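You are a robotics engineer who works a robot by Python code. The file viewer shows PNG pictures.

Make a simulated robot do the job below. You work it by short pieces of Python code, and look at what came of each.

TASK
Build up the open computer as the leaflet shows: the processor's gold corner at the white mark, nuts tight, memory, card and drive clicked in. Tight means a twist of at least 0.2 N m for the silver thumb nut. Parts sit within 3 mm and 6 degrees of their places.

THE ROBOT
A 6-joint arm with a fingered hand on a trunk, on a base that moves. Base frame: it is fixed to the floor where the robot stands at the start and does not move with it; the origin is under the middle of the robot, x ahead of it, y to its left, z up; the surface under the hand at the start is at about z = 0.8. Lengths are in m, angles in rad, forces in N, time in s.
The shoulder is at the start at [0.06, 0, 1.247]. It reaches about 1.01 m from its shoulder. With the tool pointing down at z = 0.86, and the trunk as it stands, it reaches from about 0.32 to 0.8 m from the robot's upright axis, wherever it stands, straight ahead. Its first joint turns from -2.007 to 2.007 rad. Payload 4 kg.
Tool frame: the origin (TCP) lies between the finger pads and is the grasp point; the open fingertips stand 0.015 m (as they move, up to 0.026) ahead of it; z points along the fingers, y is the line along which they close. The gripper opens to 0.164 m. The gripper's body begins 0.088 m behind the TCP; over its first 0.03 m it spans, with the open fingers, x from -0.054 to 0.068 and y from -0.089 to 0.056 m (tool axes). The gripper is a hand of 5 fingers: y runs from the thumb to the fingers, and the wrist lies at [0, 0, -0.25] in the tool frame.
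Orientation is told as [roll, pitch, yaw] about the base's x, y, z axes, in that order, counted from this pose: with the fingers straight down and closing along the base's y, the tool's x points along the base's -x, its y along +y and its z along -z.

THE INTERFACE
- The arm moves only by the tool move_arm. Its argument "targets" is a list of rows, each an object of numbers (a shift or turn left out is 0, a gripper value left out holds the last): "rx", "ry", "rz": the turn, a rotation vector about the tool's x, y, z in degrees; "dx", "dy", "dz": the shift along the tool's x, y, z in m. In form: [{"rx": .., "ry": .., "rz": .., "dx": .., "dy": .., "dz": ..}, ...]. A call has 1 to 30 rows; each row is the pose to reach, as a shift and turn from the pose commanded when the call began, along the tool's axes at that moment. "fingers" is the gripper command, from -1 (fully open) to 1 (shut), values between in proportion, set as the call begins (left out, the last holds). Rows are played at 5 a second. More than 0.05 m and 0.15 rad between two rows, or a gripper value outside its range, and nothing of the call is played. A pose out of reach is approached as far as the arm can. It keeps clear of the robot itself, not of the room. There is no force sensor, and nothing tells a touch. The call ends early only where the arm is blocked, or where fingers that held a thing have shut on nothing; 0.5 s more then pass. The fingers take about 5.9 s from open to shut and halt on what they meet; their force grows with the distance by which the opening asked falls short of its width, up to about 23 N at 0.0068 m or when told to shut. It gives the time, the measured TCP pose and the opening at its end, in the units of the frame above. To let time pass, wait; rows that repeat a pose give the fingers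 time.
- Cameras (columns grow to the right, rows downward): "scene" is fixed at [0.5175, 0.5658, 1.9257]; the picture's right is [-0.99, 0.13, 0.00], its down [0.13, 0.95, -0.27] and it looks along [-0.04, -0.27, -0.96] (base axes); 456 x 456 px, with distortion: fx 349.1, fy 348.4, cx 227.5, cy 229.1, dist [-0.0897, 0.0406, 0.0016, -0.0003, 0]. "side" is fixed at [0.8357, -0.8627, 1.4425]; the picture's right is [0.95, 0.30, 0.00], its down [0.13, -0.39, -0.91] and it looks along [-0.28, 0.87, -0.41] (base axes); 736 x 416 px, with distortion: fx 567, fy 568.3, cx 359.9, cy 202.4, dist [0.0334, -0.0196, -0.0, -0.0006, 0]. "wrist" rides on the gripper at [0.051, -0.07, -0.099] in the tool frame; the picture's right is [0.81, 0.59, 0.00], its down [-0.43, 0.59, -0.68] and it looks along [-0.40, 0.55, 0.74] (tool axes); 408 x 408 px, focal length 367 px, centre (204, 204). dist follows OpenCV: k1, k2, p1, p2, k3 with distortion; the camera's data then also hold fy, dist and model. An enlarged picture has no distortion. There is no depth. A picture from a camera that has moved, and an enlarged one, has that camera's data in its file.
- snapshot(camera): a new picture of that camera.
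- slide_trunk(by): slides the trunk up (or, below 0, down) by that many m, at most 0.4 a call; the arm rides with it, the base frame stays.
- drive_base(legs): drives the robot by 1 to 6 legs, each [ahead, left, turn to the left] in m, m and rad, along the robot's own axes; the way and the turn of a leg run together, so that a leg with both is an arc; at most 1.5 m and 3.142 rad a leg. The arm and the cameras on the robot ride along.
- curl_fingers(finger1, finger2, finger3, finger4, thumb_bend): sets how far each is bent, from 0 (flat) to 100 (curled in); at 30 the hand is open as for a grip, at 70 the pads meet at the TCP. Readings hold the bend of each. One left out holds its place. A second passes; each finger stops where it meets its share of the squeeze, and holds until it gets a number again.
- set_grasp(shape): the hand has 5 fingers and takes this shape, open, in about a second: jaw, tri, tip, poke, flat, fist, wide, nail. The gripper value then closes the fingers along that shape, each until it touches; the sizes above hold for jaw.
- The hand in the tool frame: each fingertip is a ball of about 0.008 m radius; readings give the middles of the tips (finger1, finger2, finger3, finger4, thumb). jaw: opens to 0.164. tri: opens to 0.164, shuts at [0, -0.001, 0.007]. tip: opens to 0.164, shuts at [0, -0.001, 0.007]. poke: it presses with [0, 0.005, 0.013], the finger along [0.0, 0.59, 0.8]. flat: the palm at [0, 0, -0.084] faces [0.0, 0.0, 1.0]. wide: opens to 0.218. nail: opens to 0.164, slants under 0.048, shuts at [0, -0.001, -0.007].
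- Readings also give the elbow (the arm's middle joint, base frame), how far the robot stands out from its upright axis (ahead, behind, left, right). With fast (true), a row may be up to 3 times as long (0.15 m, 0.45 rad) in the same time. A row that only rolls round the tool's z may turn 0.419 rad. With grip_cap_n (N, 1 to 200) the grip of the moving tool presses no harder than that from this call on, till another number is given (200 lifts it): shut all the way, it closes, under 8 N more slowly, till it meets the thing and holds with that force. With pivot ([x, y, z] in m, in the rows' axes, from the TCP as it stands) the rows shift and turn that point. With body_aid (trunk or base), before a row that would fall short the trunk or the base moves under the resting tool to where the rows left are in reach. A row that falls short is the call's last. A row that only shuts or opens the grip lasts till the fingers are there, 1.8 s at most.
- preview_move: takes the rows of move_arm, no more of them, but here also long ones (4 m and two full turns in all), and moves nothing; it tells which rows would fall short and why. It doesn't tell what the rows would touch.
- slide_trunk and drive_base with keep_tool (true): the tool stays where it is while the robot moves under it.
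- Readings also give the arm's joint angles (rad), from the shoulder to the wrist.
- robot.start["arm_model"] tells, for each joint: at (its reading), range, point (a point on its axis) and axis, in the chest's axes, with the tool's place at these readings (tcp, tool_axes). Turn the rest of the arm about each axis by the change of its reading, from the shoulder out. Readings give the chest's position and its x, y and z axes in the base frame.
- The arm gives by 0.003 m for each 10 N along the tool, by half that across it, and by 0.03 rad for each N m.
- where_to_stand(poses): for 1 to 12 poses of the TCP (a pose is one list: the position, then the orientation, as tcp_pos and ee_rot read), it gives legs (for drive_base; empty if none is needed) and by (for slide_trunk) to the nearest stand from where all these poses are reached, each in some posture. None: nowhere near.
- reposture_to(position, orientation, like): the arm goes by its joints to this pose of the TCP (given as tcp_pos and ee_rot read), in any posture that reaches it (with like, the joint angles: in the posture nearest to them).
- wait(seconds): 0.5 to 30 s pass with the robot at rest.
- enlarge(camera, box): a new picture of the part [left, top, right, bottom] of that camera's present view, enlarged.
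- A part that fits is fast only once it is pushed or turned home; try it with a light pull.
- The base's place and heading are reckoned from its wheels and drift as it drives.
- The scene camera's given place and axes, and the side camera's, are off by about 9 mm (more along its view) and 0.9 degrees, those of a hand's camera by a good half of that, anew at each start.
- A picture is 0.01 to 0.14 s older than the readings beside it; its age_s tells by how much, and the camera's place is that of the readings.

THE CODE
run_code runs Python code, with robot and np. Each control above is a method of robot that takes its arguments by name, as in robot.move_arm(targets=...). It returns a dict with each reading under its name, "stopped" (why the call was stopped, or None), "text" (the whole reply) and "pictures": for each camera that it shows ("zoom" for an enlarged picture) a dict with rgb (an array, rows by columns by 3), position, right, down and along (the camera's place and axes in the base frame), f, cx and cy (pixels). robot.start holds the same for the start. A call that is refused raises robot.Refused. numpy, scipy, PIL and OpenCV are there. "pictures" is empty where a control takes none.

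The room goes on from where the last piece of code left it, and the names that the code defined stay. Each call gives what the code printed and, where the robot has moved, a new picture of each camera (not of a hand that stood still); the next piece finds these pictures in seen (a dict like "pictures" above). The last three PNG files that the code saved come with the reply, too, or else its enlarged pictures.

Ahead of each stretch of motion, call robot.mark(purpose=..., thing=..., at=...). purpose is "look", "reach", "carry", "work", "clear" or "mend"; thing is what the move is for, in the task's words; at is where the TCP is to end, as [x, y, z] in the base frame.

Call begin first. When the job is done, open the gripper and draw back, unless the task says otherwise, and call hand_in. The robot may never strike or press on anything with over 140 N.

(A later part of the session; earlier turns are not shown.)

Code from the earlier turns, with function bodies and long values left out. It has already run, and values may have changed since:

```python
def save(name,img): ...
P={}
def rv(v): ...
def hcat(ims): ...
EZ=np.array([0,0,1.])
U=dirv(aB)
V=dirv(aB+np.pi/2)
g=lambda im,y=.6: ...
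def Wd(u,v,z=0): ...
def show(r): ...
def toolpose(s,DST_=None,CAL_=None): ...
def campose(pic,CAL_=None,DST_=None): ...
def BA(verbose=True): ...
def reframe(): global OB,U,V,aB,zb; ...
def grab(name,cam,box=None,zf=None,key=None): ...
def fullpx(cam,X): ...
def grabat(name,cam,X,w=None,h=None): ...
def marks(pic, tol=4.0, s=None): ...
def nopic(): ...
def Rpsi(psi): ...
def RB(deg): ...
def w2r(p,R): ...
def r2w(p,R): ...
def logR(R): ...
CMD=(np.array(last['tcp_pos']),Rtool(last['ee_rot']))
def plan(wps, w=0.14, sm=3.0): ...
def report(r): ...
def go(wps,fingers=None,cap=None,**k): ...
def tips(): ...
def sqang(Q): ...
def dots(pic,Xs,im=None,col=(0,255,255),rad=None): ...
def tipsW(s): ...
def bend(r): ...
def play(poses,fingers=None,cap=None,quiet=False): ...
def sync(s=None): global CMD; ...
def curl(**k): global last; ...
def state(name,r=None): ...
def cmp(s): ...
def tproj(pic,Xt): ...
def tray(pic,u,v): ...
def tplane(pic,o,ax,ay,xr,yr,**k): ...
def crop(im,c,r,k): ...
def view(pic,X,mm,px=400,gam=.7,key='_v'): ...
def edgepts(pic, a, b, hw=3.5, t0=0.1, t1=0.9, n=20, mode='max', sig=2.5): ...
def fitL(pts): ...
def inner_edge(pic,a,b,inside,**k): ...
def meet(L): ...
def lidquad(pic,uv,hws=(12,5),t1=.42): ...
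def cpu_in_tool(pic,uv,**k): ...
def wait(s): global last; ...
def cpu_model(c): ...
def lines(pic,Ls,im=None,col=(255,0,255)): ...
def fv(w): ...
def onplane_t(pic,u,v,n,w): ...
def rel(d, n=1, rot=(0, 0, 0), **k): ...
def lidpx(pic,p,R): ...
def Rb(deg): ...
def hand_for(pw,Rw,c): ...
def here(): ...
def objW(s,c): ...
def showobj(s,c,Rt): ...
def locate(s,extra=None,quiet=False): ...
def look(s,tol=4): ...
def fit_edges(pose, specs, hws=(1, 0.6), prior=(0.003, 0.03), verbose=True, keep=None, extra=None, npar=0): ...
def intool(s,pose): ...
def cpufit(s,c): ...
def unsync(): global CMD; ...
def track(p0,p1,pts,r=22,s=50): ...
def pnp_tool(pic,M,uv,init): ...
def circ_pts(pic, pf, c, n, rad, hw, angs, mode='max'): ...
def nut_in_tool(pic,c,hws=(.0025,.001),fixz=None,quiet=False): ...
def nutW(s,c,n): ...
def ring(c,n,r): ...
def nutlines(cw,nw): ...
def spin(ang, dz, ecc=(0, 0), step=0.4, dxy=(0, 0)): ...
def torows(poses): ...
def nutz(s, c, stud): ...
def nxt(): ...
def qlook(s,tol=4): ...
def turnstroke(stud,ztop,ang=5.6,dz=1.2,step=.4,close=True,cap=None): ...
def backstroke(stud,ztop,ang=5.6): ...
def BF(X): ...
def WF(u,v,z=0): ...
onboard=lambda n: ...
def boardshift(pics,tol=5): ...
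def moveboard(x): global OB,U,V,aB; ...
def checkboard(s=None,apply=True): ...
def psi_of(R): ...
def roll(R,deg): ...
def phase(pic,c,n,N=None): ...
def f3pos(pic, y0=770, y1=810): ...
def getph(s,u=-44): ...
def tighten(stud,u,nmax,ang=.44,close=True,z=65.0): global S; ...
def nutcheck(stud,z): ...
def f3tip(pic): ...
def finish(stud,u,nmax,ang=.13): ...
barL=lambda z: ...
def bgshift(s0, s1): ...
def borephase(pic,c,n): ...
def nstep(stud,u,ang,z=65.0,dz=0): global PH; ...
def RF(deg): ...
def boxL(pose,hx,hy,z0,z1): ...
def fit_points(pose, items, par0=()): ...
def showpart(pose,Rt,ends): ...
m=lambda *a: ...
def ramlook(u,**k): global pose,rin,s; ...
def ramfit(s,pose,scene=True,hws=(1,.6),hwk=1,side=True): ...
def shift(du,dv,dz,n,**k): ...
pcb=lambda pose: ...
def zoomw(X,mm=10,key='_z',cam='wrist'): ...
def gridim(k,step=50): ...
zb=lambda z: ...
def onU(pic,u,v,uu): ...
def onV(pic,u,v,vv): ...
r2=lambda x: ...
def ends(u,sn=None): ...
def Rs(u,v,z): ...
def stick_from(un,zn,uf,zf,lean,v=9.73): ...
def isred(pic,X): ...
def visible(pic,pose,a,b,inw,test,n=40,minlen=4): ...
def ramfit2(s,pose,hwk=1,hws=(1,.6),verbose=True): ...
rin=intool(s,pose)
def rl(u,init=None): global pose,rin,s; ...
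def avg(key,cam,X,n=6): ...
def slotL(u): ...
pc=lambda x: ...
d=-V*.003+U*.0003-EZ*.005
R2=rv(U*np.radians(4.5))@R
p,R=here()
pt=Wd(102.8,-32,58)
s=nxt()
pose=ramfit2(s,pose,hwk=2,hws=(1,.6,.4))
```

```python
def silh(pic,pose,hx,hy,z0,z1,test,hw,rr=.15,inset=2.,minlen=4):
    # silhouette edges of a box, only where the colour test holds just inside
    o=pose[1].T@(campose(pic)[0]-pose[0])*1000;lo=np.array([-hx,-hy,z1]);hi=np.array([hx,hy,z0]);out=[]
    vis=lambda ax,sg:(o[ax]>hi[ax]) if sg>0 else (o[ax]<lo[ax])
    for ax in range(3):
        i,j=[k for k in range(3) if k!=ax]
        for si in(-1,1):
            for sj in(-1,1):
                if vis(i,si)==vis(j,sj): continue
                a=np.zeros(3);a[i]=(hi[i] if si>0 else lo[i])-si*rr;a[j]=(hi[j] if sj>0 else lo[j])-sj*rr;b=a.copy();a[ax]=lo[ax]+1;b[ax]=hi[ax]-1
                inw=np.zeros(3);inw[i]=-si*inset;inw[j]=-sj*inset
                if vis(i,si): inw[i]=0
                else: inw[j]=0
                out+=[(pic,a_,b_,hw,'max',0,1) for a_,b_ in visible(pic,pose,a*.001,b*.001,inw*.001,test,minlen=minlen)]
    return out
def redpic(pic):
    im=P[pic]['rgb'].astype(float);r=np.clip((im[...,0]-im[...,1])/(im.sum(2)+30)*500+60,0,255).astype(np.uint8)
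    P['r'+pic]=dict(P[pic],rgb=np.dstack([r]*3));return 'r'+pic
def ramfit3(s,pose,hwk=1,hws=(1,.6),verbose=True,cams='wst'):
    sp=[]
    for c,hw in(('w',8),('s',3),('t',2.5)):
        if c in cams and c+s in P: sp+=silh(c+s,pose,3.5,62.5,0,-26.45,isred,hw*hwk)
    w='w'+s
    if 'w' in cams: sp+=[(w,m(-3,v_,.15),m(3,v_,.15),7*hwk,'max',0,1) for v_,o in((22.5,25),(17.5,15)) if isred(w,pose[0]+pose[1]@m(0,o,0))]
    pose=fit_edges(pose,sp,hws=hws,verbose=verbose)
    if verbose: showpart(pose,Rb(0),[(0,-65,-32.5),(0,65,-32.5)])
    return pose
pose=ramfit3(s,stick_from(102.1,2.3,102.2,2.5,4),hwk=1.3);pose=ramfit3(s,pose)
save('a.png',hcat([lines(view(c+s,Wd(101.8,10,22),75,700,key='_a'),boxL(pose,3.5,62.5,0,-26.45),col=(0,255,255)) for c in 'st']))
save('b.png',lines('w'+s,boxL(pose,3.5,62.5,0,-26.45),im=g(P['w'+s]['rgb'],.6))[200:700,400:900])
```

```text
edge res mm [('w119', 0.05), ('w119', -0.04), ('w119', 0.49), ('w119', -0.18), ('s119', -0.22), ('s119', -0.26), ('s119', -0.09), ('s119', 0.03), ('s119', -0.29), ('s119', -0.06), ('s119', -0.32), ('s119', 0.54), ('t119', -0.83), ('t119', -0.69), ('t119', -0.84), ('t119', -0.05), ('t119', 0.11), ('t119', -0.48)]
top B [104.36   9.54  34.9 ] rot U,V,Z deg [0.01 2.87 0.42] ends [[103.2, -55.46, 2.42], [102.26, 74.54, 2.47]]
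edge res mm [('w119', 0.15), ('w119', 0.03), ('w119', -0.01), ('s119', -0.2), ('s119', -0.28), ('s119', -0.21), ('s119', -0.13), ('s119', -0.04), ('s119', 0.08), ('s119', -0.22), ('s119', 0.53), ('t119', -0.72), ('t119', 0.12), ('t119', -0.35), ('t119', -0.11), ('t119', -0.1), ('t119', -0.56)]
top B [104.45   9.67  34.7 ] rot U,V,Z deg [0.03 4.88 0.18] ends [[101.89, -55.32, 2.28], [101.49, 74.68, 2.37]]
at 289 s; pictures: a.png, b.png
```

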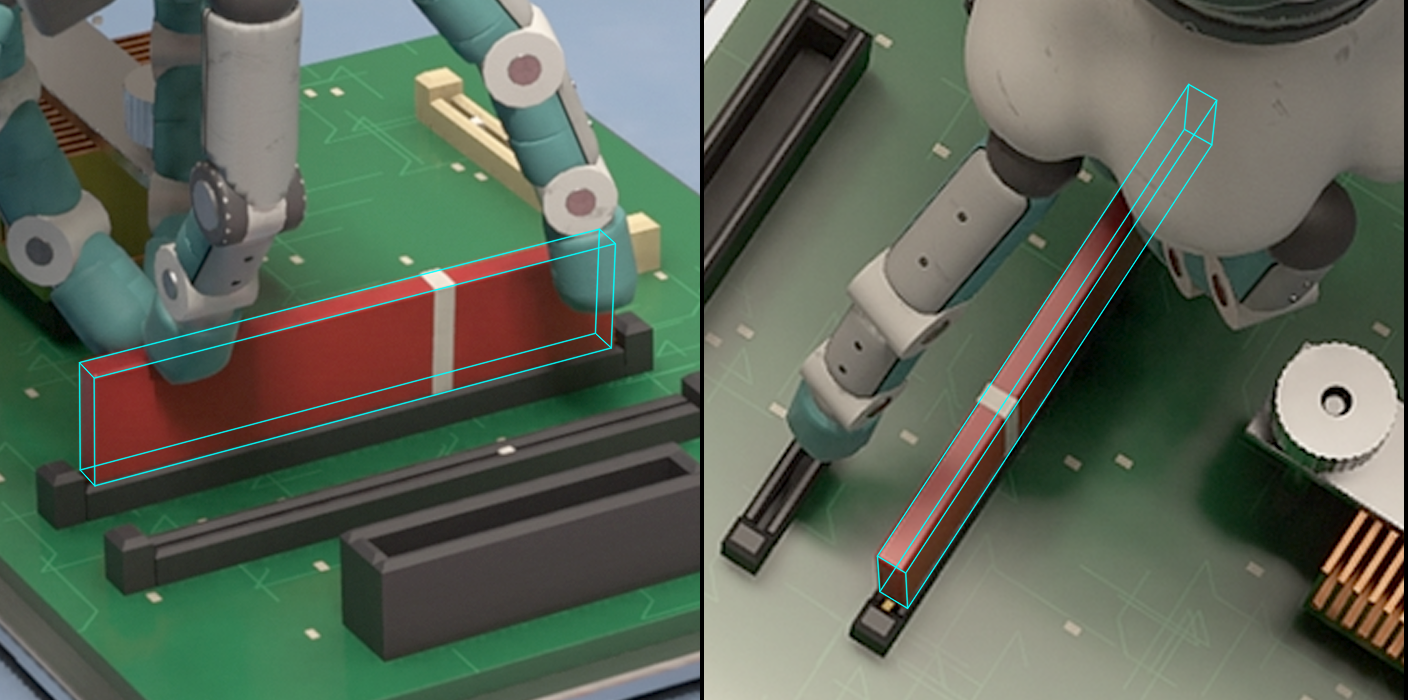

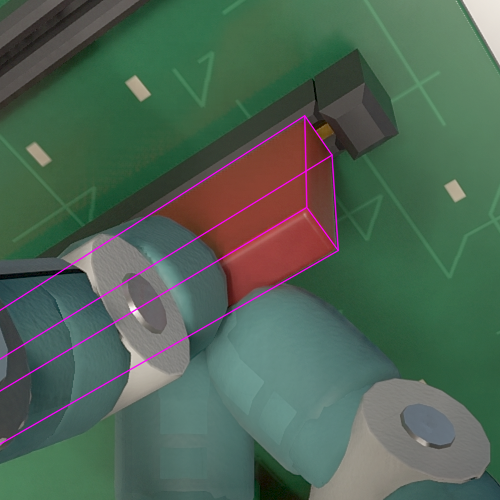

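```python
p,R=here();d=-U*.0026-EZ*.0065-V*.002
robot.mark(purpose='work',thing='memory stick',at=[float(x) for x in w2r(p+d,R)[0]])
go([(p-U*.0026+EZ*.0005,R,.001),(p+d,R,.0015)],sm=1.5)
def rl3(u,init=None):
    global s,pose,rin
    s=nxt();qlook(s);grabat(s,'side',Wd(u,10,25));grabat(s,'scene',Wd(u,10,25));ends(u);tips()
    pose=ramfit3(s,init or pose,hwk=2,hws=(1,.6,.4),verbose=False);pose=ramfit3(s,pose);rin=intool(s,pose)
    save('b.png',hcat([lines(view(c+s,Wd(u,10,22),75,600,key='_a'),boxL(pose,3.5,62.5,0,-26.45)[:1],col=(0,255,255)) for c in 'st']))
rl3(101.8,init=stick_from(102.1,2.2,102.2,2.3,1))
```

```text
t 291.1 stop None | B [ 99.3 -33.   40.3] psi 179.71 | meas-cmd [-0.7  1.7 -1.2] [-5.   2.6 -2. ] | w 0.0724 bend [30.0, 68.0, 68.0, 30.0, 70.0] q6 -2.094 trunk 0.215
120 true B [100.06 -33.88  40.38] psi 179.79 tilt [-1.9 -1.9] | true-TC [ 2.3  -0.43  1.95] [-0.3  0.   1. ]
tips [[85.3, -27.6, 5.8], [5.9, 9.2, 8.6], [-5.9, 9.1, 8.1], [-86.5, -28.2, 5.4], [-0.3, -8.4, 6.7]]
edge res mm [('w120', 0.14), ('w120', 0.34), ('w120', -0.03), ('w120', -0.08), ('w120', 0.02), ('s120', -0.34), ('s120', -0.25), ('s120', -0.26), ('s120', -0.08), ('s120', -0.13), ('s120', 0.02), ('s120', -0.16), ('t120', -0.79), ('t120', 0.15), ('t120', 0.09), ('t120', -0.19), ('t120', -0.6), ('t120', -0.47)]
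top B [100.     9.52  34.98] rot U,V,Z deg [ 0.47 -4.58 -0.32] ends [[102.26, -55.22, 2.04], [102.93, 74.77, 3.13]]
at 291 s; pictures: scene, wrist, side, c.png, b.png
```

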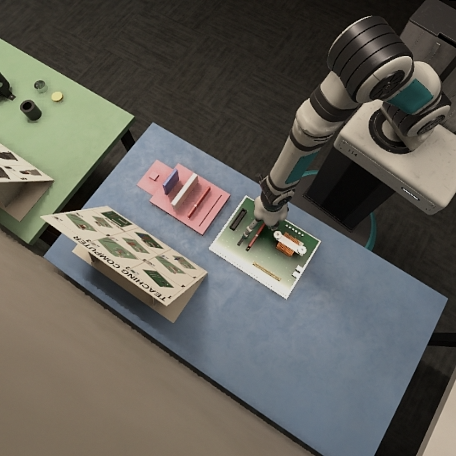

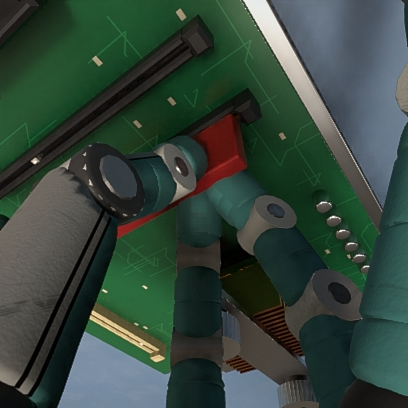

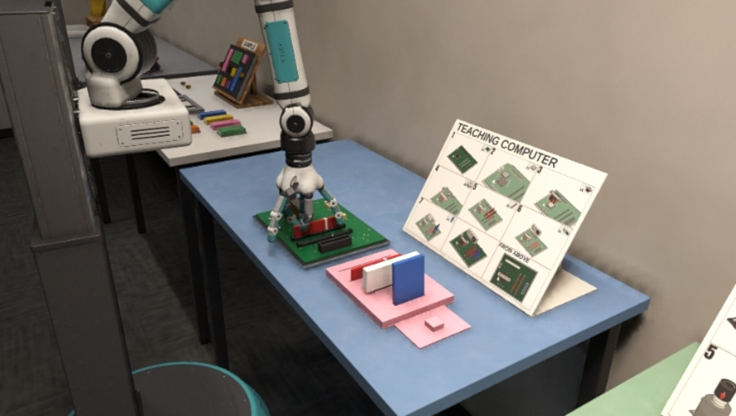

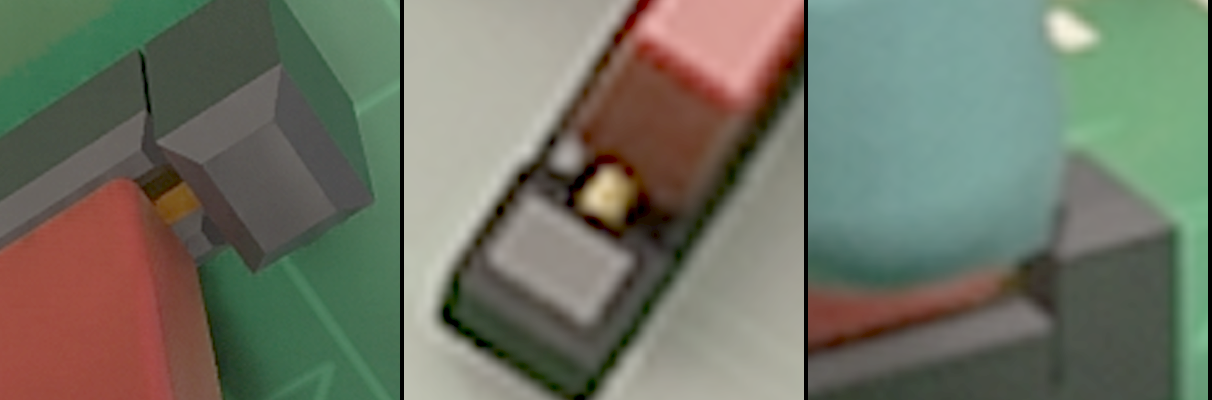

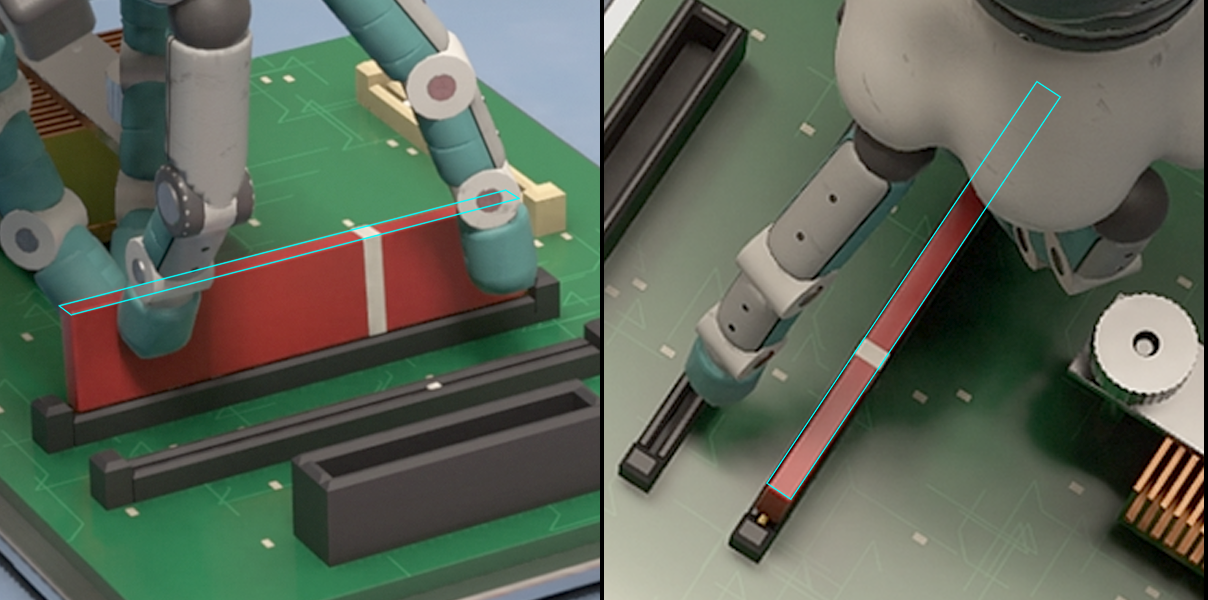

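```python
p,R=here();d=U*.002+V*.001
robot.mark(purpose='work',thing='memory stick',at=[float(x) for x in w2r(p+d+EZ*.002,R)[0]])
go([(p+d-EZ*.004,R,.0015),(p+d+EZ*.002,R,.0015)],sm=1.)
rl3(101.8,init=stick_from(102.1,2.6,102.2,2.5,0))
```

```text
t 292.9 stop None | B [ 99.9 -33.6  39.2] psi 179.65 | meas-cmd [-2.1 -0.7 -3.2] [-4.1  1.1 -2.4] | w 0.0716 bend [30.0, 70.0, 70.0, 30.0, 68.0] q6 -2.108 trunk 0.215
121 true B [100.75 -33.86  38.94] psi 179.81 tilt [-5.  -5.1] | true-TC [ 1.01 -1.42 -1.48] [-3.6  3.1  1.3]
tips [[85.3, -27.6, 5.8], [5.9, 5.7, 7.0], [-5.8, 5.7, 5.9], [-86.5, -28.2, 5.4], [0.2, -12.8, 7.4]]
edge res mm [('w121', 0.05), ('w121', -0.16), ('w121', 0.03), ('s121', 0.07), ('s121', -0.04), ('s121', -0.29), ('s121', -0.39), ('s121', 0.51), ('s121', 0.68), ('s121', -0.21), ('t121', -0.28), ('t121', 0.26), ('t121', -0.47), ('t121', 0.38), ('t121', 0.06), ('t121', -0.22)]
top B [104.03   9.78  33.57] rot U,V,Z deg [ 0.45  3.97 -0.21] ends [[101.53, -54.96, 0.65], [102.03, 75.03, 1.64]]
at 293 s; pictures: scene, wrist, side, c.png, b.png
```

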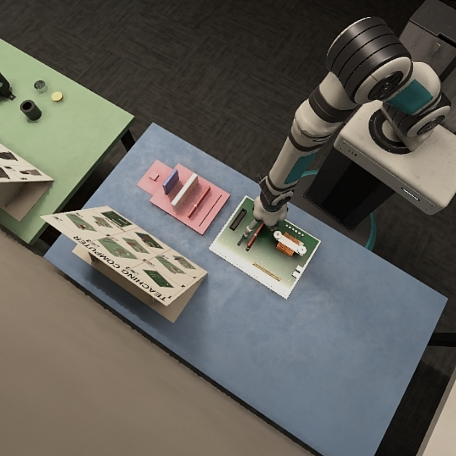

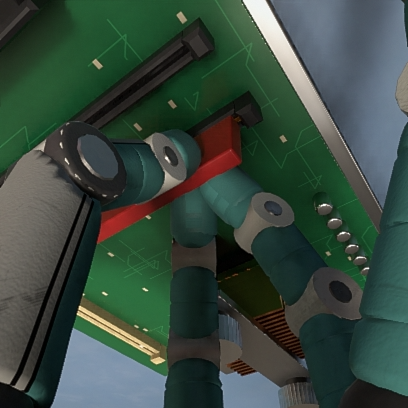

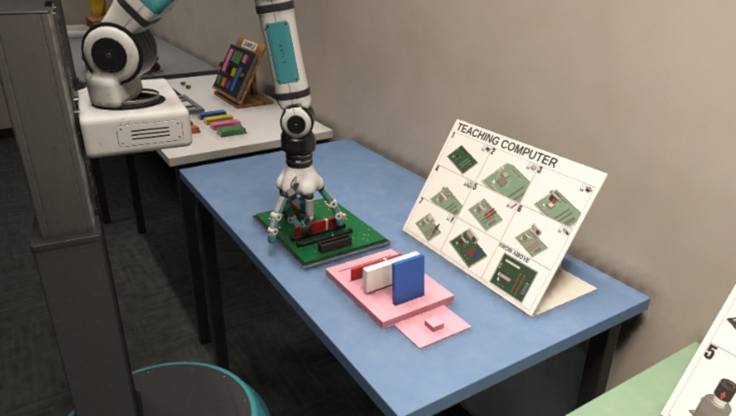

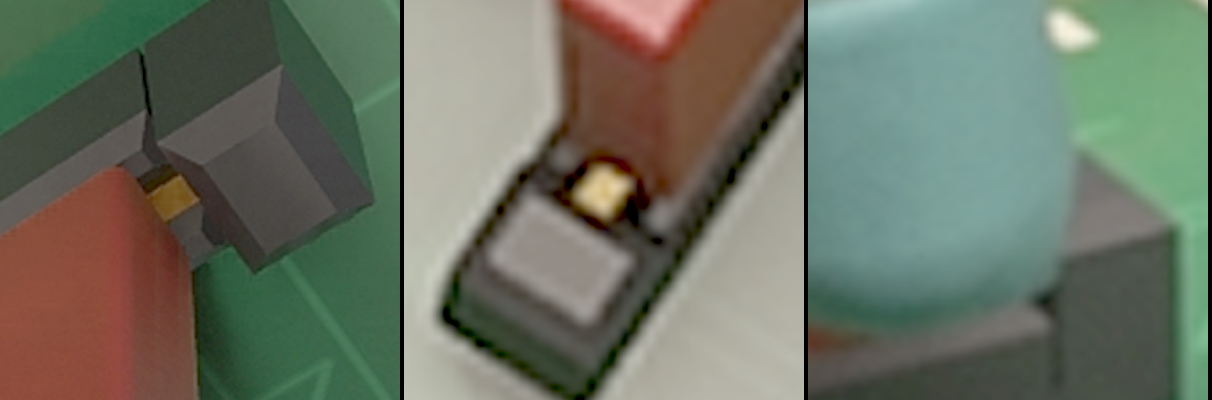

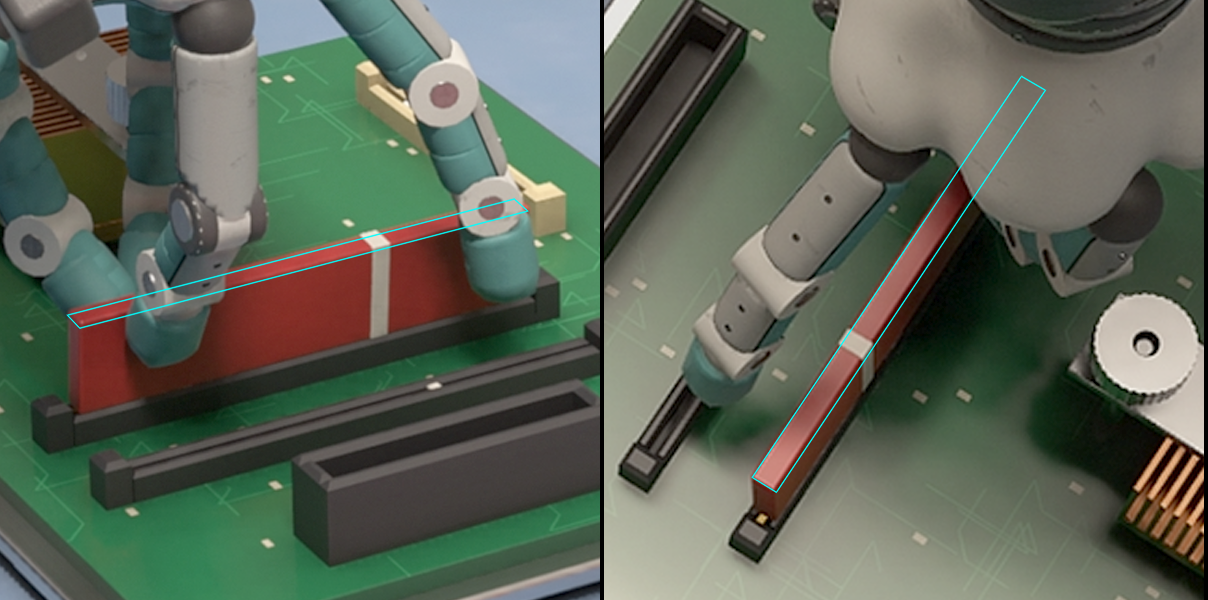

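```python
p,R=here();d=-U*.0026+EZ*.0005
robot.mark(purpose='work',thing='memory stick',at=[float(x) for x in w2r(p+d,R)[0]])
go([(p+d,R,.001)],sm=1.)
rl3(101.8,init=stick_from(102.1,2.4,102.2,2.5,1))
```

```text
t 293.9 stop None | B [ 99.3 -33.3  40.7] psi 179.65 | meas-cmd [1.1 0.6 1.3] [ 1.2 -4.  -2.7] | w 0.0716 bend [30.0, 70.0, 70.0, 30.0, 68.0] q6 -2.101 trunk 0.215
122 true B [ 99.51 -33.73  39.79] psi 179.79 tilt [-4.  -3.9] | true-TC [ 2.37 -1.27 -1.13] [-2.4  2.1  1. ]
tips [[85.3, -27.6, 5.8], [5.9, 5.7, 7.0], [-5.8, 5.7, 5.9], [-86.5, -28.2, 5.4], [0.1, -12.8, 6.6]]
edge res mm [('w122', 0.11), ('w122', 0.08), ('w122', -0.03), ('w122', -0.01), ('s122', -0.28), ('s122', -0.12), ('s122', -0.36), ('s122', -0.26), ('s122', 0.39), ('s122', 0.26), ('s122', -0.22), ('t122', -0.72), ('t122', 0.11), ('t122', -0.19), ('t122', -0.13), ('t122', -0.19), ('t122', -0.49)]
top B [103.19   9.79  34.93] rot U,V,Z deg [-0.32  2.43  0.13] ends [[101.97, -55.39, 2.81], [101.66, 74.6, 2.1]]
at 294 s; pictures: scene, wrist, side, c.png, b.png
```

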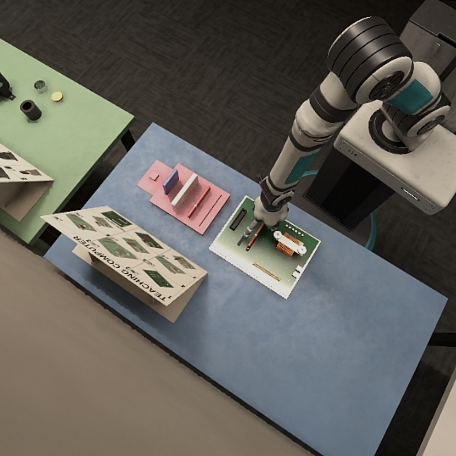

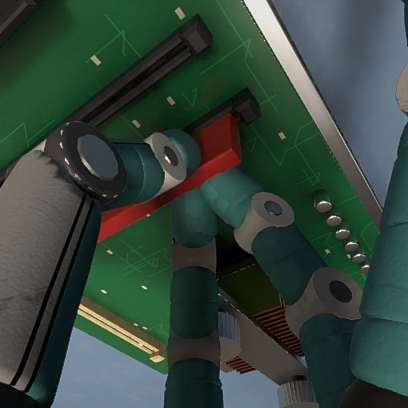

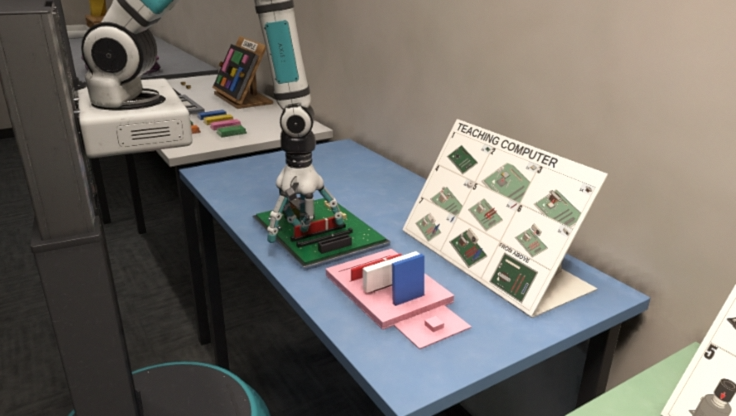

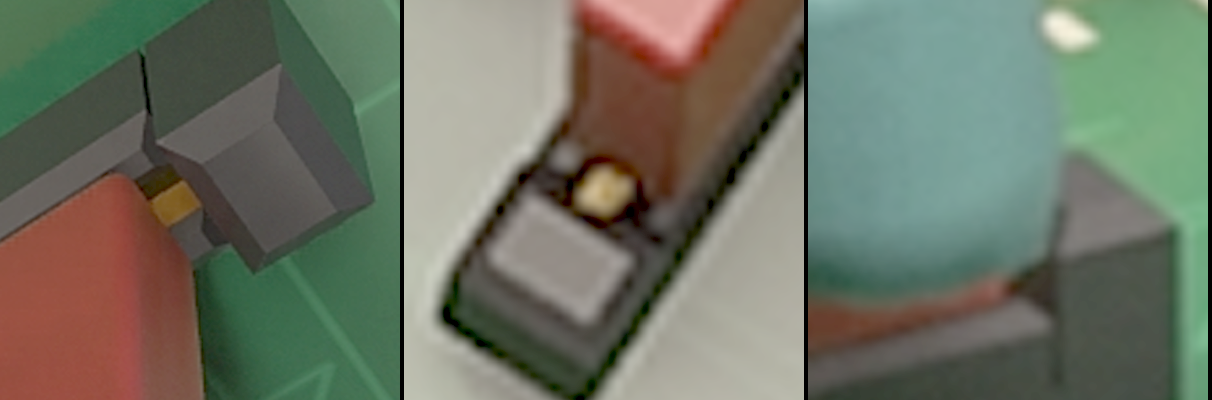

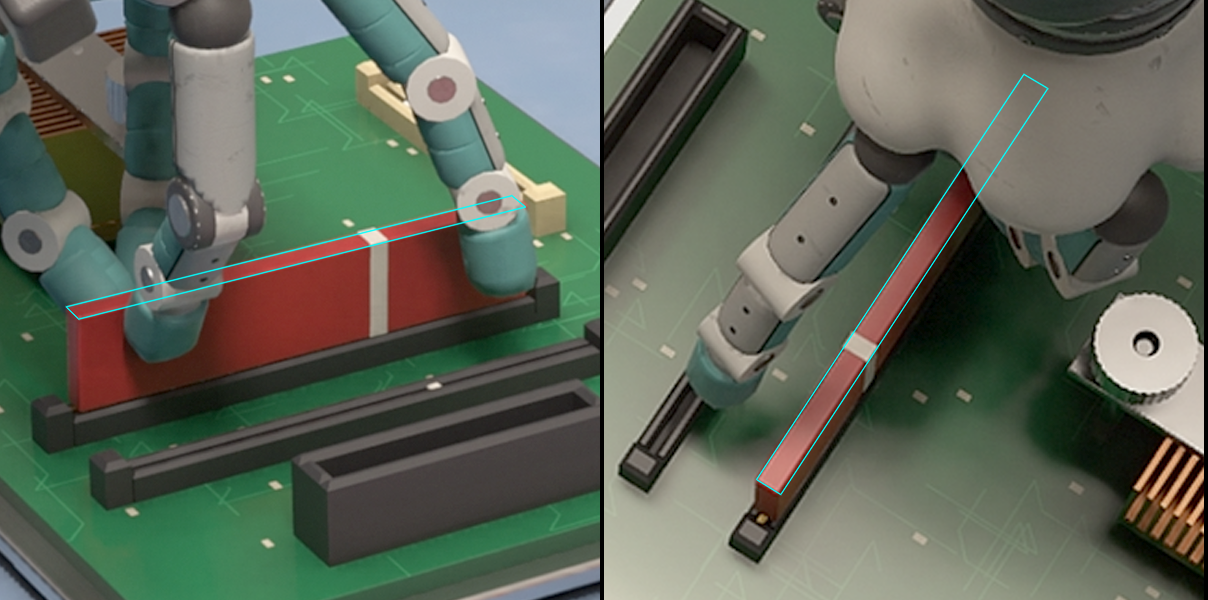

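```python
p,R=here();d=-U*.0005+EZ*.002
robot.mark(purpose='work',thing='memory stick',at=[float(x) for x in w2r(p+d,R)[0]])
go([(p+d,R,.001)],sm=1.)
rl3(101.8,init=stick_from(102.1,3.2,102.2,2.5,1))
```

```text
t 295.0 stop None | B [ 97.7 -33.7  42.9] psi 179.76 | meas-cmd [-1.3 -0.   1.1] [-0.  -2.  -0.4] | w 0.0721 bend [30.0, 67.0, 67.0, 30.0, 70.0] q6 -2.094 trunk 0.215
123 true B [ 98.36 -33.6   43.24] psi 179.82 tilt [-3.5 -3.3] | true-TC [ 1.72 -1.15  0.32] [-1.8  1.6  1.5]
tips [[85.3, -27.6, 5.8], [6.1, 9.5, 8.6], [-7.0, 9.5, 7.4], [-86.5, -28.2, 5.4], [0.1, -10.1, 8.8]]
edge res mm [('w123', -0.61), ('w123', 0.14), ('w123', -0.36), ('s123', -0.03), ('s123', -0.65), ('s123', 0.34), ('s123', -0.33), ('s123', 0.07), ('s123', 0.44), ('s123', -0.36), ('t123', -0.93), ('t123', 0.11), ('t123', 0.08), ('t123', 0.25)]
top B [103.35   8.96  35.38] rot U,V,Z deg [ 2.05  2.95 -0.17] ends [[101.43, -54.83, 0.62], [101.93, 75.09, 5.27]]
at 295 s; pictures: scene, wrist, side, c.png, b.png
```

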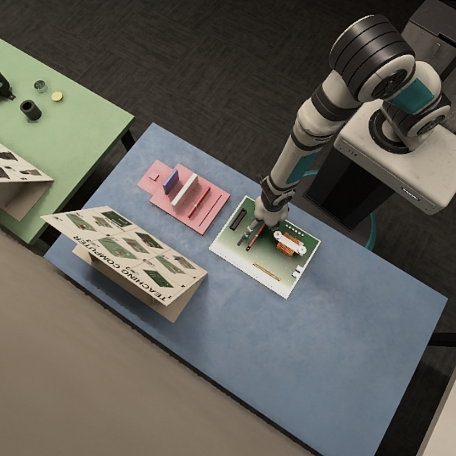

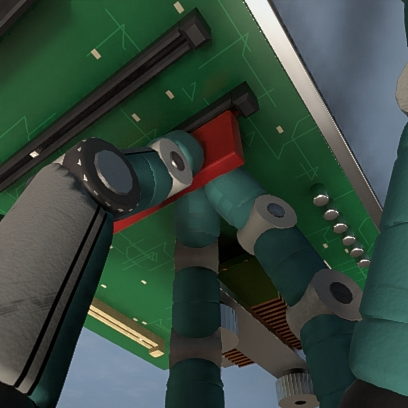

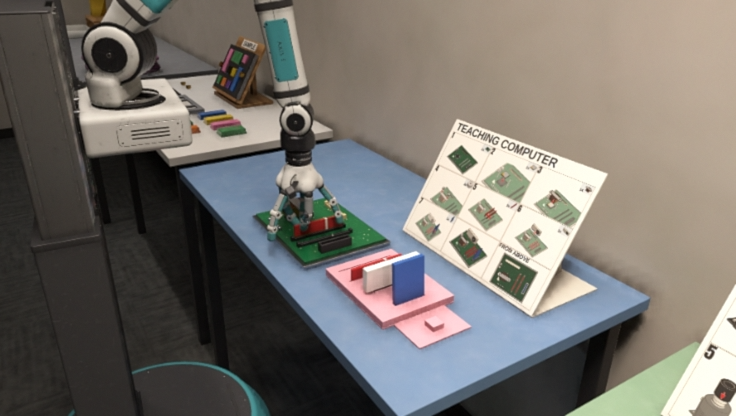

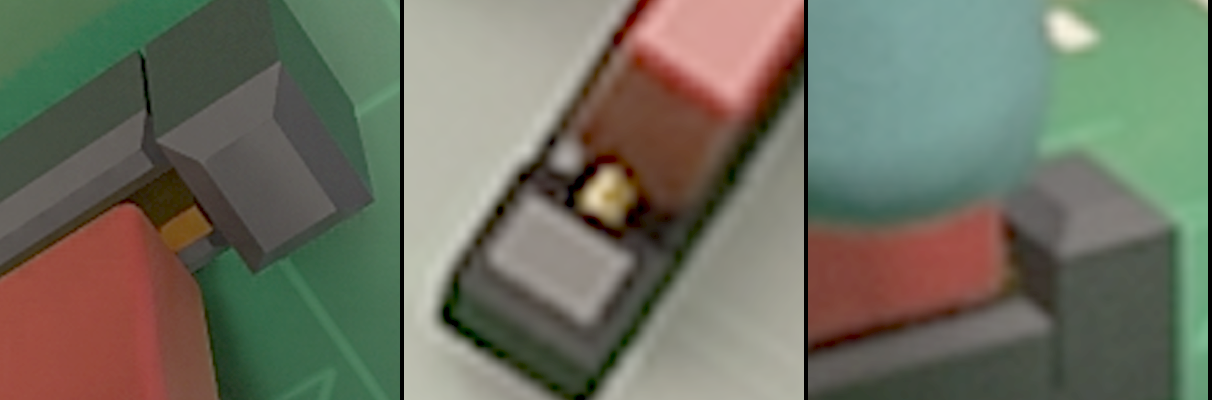

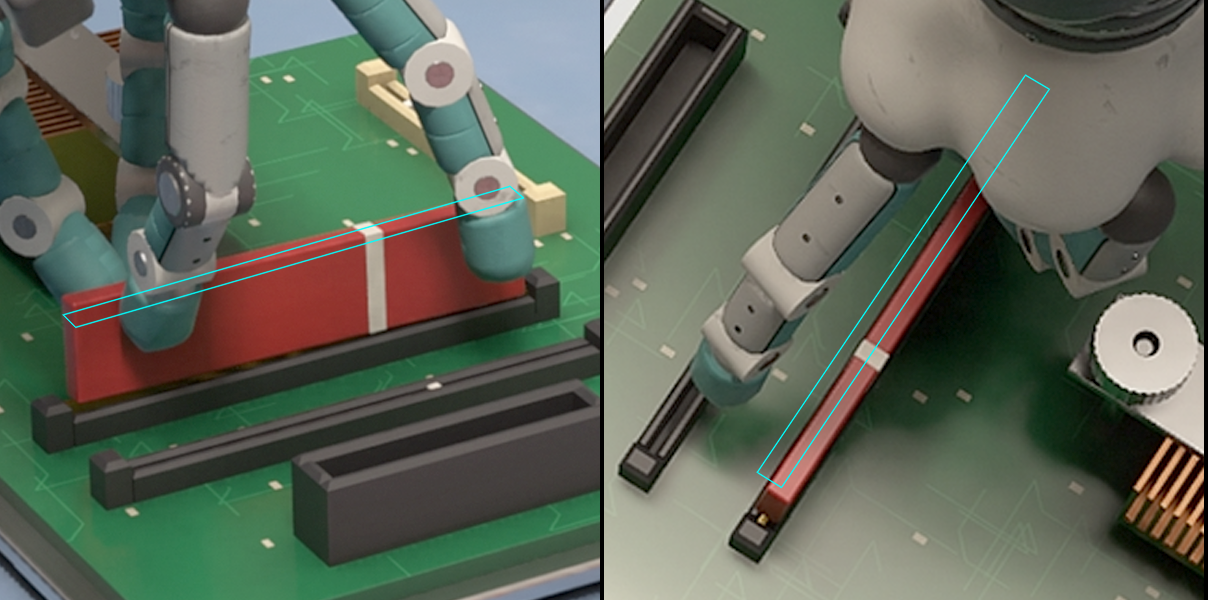

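```python
p,R=here();pt=Wd(102,10,57)
robot.mark(purpose='mend',thing='memory stick',at=[float(x) for x in w2r(pt,R)[0]])
go([(p+U*.003-EZ*.002,R,.0015)],sm=1.)
curl(finger1=48,finger4=48,finger2=66,finger3=66,thumb_bend=67)
go([(Wd(101.6,-28,56),RB(180),.006),(pt,RB(180),.012)],sm=2)
curl(finger1=67,finger4=67)
play([CMD]*2,fingers=1)
rl3(101.8,init=stick_from(102.1,4,102.2,2.5,0))
```

```text
t 295.9 stop None | B [100.3 -33.6  41. ] psi 179.76 | meas-cmd [-1.  -0.  -0.2] [-0.7  0.5 -0.9] | w 0.0714 bend [30.0, 71.0, 71.0, 30.0, 67.0] q6 -2.11 trunk 0.215
t 297.2 stop None | B [102.4 -33.4  41. ] psi 179.76 | meas-cmd [ 1.   0.2 -0.2] [-0.7 -1.5 -0.9] | w 0.0467 bend [42.0, 67.0, 67.0, 42.0, 67.0] q6 -2.103 trunk 0.215
tips [[61.9, -19.5, 10.1], [11.8, 10.7, 5.3], [-10.5, 11.3, 4.7], [-61.3, -20.5, 10.2], [0.2, -14.1, 5.5]]
t 299.1 stop None | B [101.5  10.2  54.5] psi 179.65 | meas-cmd [-0.5  0.2 -2.5] [ 5.   0.  -6.1] | w 0.0358 bend [48.0, 66.0, 66.0, 48.0, 67.0] q6 -2.059 trunk 0.215
t 300.4 stop None | B [101.5  10.1  54.7] psi 179.71 | meas-cmd [-0.5  0.1 -2.3] [ 7.   1.1 -5.1] | w 0.0176 bend [56.0, 66.0, 66.0, 56.0, 67.0] q6 -2.061 trunk 0.215
tips [[31.3, -11.0, 11.3], [10.6, 13.1, 5.9], [-9.2, 13.7, 5.7], [-33.7, -11.0, 10.7], [0.2, -14.1, 5.5]]
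t 301.3 stop None | B [101.5  10.1  54.7] psi 179.71 | meas-cmd [-0.5  0.1 -2.3] [ 7.   1.1 -5.1] | w 0.0 bend [66.0, 67.0, 68.0, 66.0, 70.0] q6 -2.061 trunk 0.215
124 true B [101.95   8.27  55.76] psi 179.76 tilt [-0.4  7. ] | true-TC [ 1.64 -2.86 -1.  ] [ 5.3  2.1 -2.6]
tips [[13.0, -4.6, 9.2], [5.9, 8.5, 9.7], [-7.2, 8.2, 9.2], [-13.8, -4.4, 8.3], [0.4, -5.8, 7.8]]
edge res mm [('w124', 0.1), ('w124', 0.01), ('w124', -0.01), ('w124', -0.05), ('s124', -0.21), ('s124', -0.3), ('s124', -0.08), ('s124', 0.11), ('s124', 0.1), ('s124', 0.13), ('s124', 0.06), ('s124', 0.4), ('t124', -0.9), ('t124', -0.24), ('t124', -0.52), ('t124', -0.13)]
top B [101.54   9.97  36.44] rot U,V,Z deg [-0.87 -1.04 -0.03] ends [[102.08, -55.51, 4.94], [102.16, 74.47, 2.97]]
at 301 s; pictures: scene, wrist, side, c.png, b.png
```

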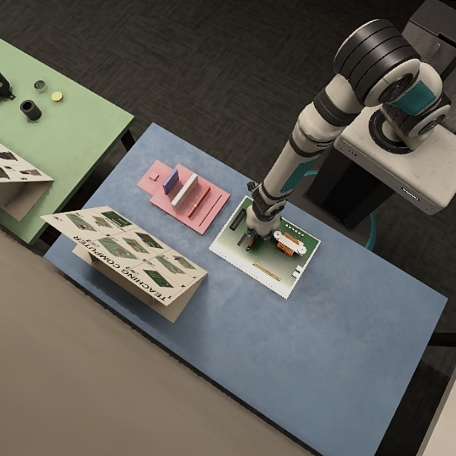

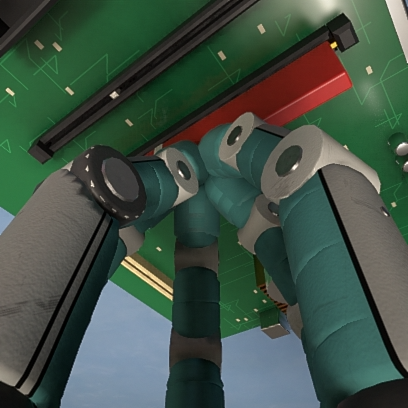

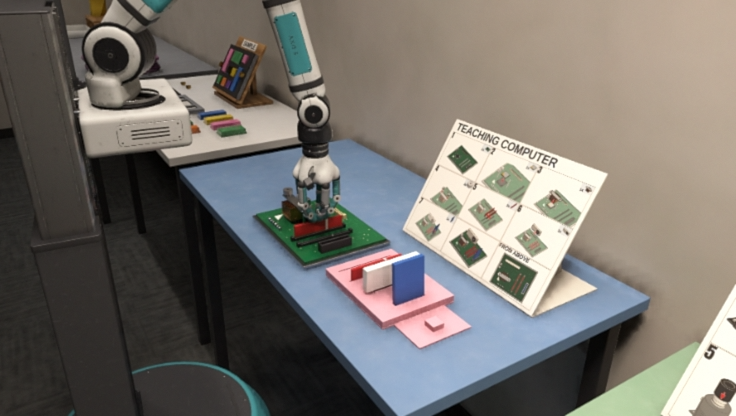

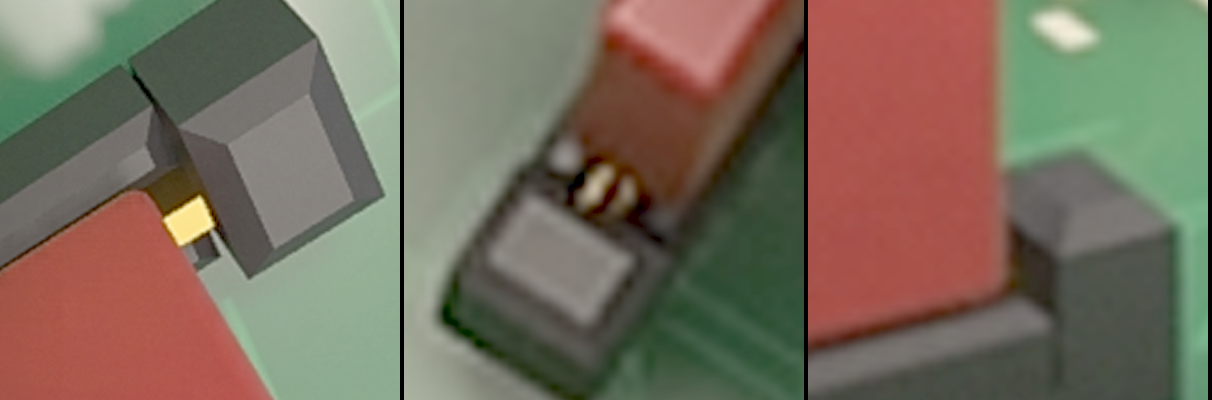

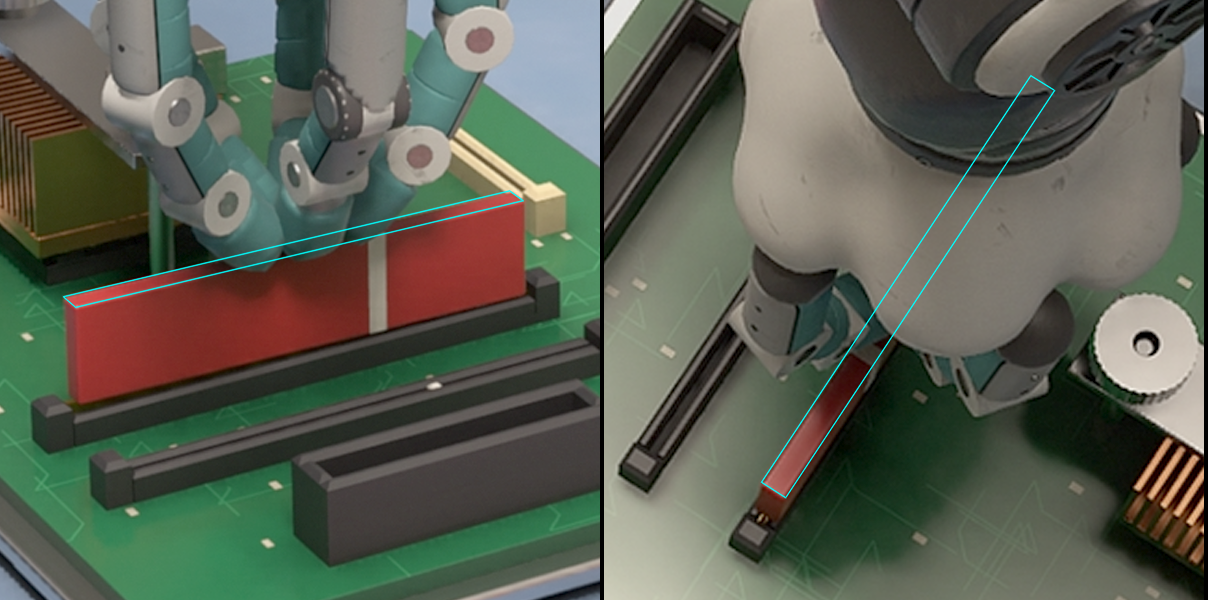

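```python
p,R=here();d=U*.0006-EZ*.012-V*.002
robot.mark(purpose='work',thing='memory stick',at=[float(x) for x in w2r(p+d,R)[0]])
go([(p+U*.0006-EZ*.003,R,.0015),(p+d,R,.0015)],sm=1.5)
rl3(101.8,init=stick_from(102.1,2.3,102.2,2.4,0))
```

```text
t 303.8 stop None | B [103.    5.8  55.4] psi 179.94 | meas-cmd [ 0.4 -0.4 11.6] [-9.9 -5.5  3. ] | w 0.0 bend [67.0, 67.0, 66.0, 67.0, 71.0] q6 -2.03 trunk 0.215
125 true B [102.55   6.08  54.71] psi 179.96 tilt [ 3.8 -3. ] | true-TC [ 1.62 -2.98  9.94] [-4.7 -2.2  0.9]
tips [[9.9, -2.7, 9.8], [3.9, 6.8, 10.9], [-8.7, 7.0, 11.3], [-13.3, -4.0, 7.8], [-0.4, -5.3, 5.1]]
edge res mm [('w125', 0.06), ('w125', 0.02), ('w125', -0.02), ('w125', -0.06), ('s125', 0.2), ('s125', -0.23), ('s125', -0.23), ('s125', 0.13), ('s125', -0.09), ('s125', 0.02), ('s125', 0.13), ('s125', 0.45), ('t125', -0.83), ('t125', -0.22), ('t125', -0.42), ('t125', -0.17)]
top B [101.42   9.49  35.03] rot U,V,Z deg [ 0.27 -1.04 -0.12] ends [[101.88, -55.36, 2.23], [102.14, 74.64, 2.84]]
at 304 s; pictures: scene, wrist, side, c.png, b.png
```

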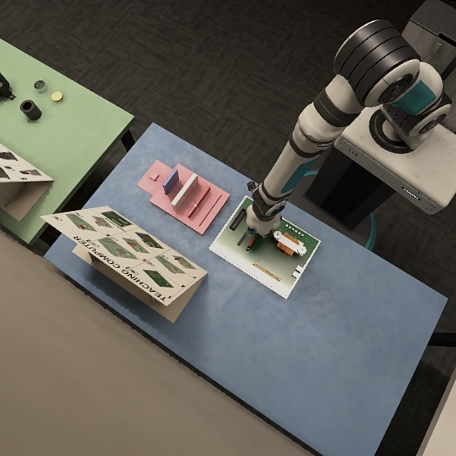

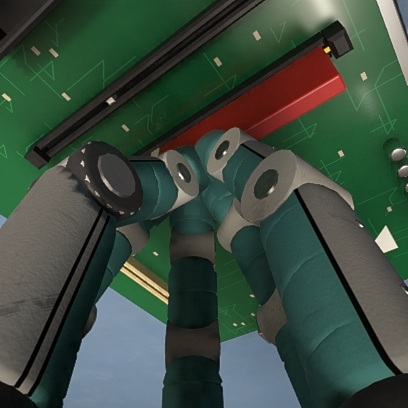

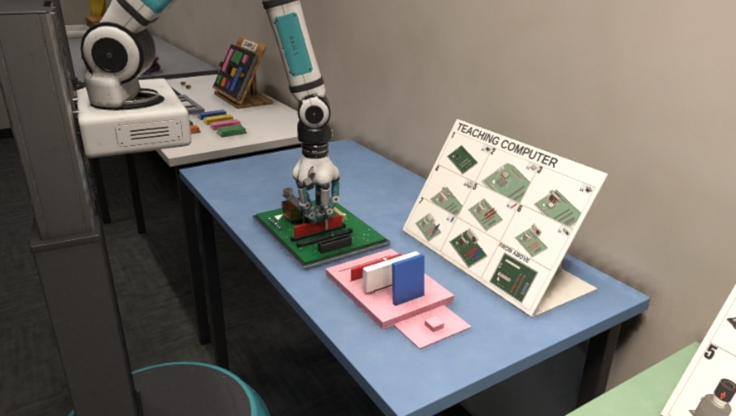

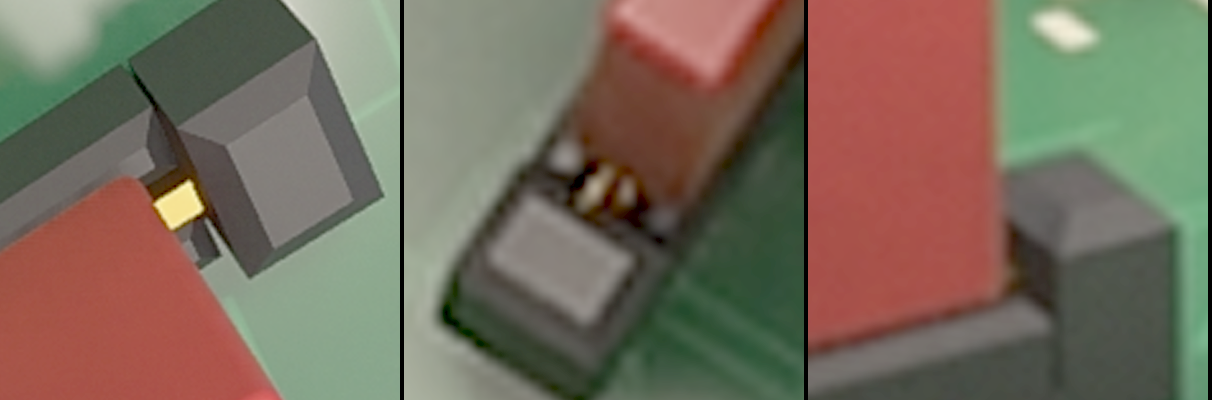

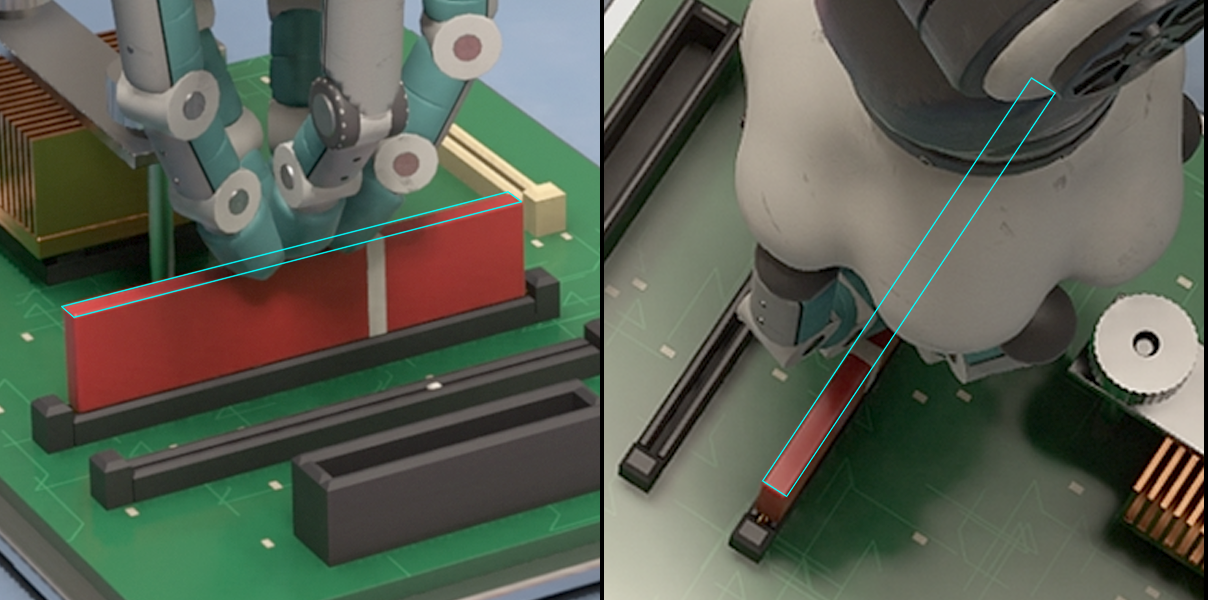

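```python
OFF=[1.2,-2.5,0.0];unsync();pt=Wd(101.1,10,36)
robot.mark(purpose='work',thing='memory stick',at=[float(x) for x in w2r(pt,RB(180))[0]])
go([(Wd(102,8,57.5),RB(180),.004)],sm=1.5)
curl(finger1=54,finger4=54,finger2=66,finger3=66,thumb_bend=67.3)
go([(pt,RB(180),.005)],sm=2)
rl3(101.8)
```

```text
t 305.4 stop None | B [100.9   9.7  58.4] psi 179.88 | meas-cmd [-1.1  1.7  0.9] [ 2.1 -1.  -2.1] | w 0.0012 bend [65.0, 67.0, 66.0, 66.0, 69.0] q6 -2.056 trunk 0.215
t 306.7 stop None | B [100.9   9.6  58.2] psi 179.88 | meas-cmd [-1.2  1.5  0.7] [ 2.1 -1.  -2.1] | w 0.0184 bend [55.0, 66.0, 59.0, 54.0, 67.0] q6 -2.056 trunk 0.215
tips [[32.8, -12.5, 13.6], [4.3, 5.2, 9.7], [-13.2, 17.0, 14.4], [-38.9, -13.5, 4.8], [-0.3, -13.8, 6.9]]
t 308.4 stop None | B [102.   12.5  35.4] psi 179.88 | meas-cmd [ 0.9  2.5 -0.6] [ 2.1 -1.  -2.1] | w 0.0237 bend [54.0, 62.0, 58.0, 54.0, 67.0] q6 -2.058 trunk 0.215
126 true B [101.64  11.09  35.69] psi 179.97 tilt [-1.6  2.2] | true-TC [ 1.73 -1.4  -0.31] [ 2.1  1.7 -0.6]
tips [[39.5, -12.6, 6.6], [12.0, 8.7, 13.1], [-13.2, 17.0, 14.4], [-38.8, -12.5, 7.1], [-0.3, -13.8, 6.9]]
edge res mm [('w126', 0.04), ('w126', -0.02), ('w126', 0.02), ('s126', -0.12), ('s126', -0.24), ('s126', -0.18), ('s126', -0.13), ('s126', -0.02), ('s126', -0.35), ('s126', -0.16), ('t126', -0.68), ('t126', 0.04), ('t126', -0.16), ('t126', -0.13), ('w126', 0.07), ('w126', -0.03)]
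top B [104.07  10.19  34.68] rot U,V,Z deg [ 0.2   4.51 -0.11] ends [[101.38, -54.69, 2.06], [101.65, 75.3, 2.51]]
at 308 s; pictures: scene, wrist, side, c.png, b.png
```

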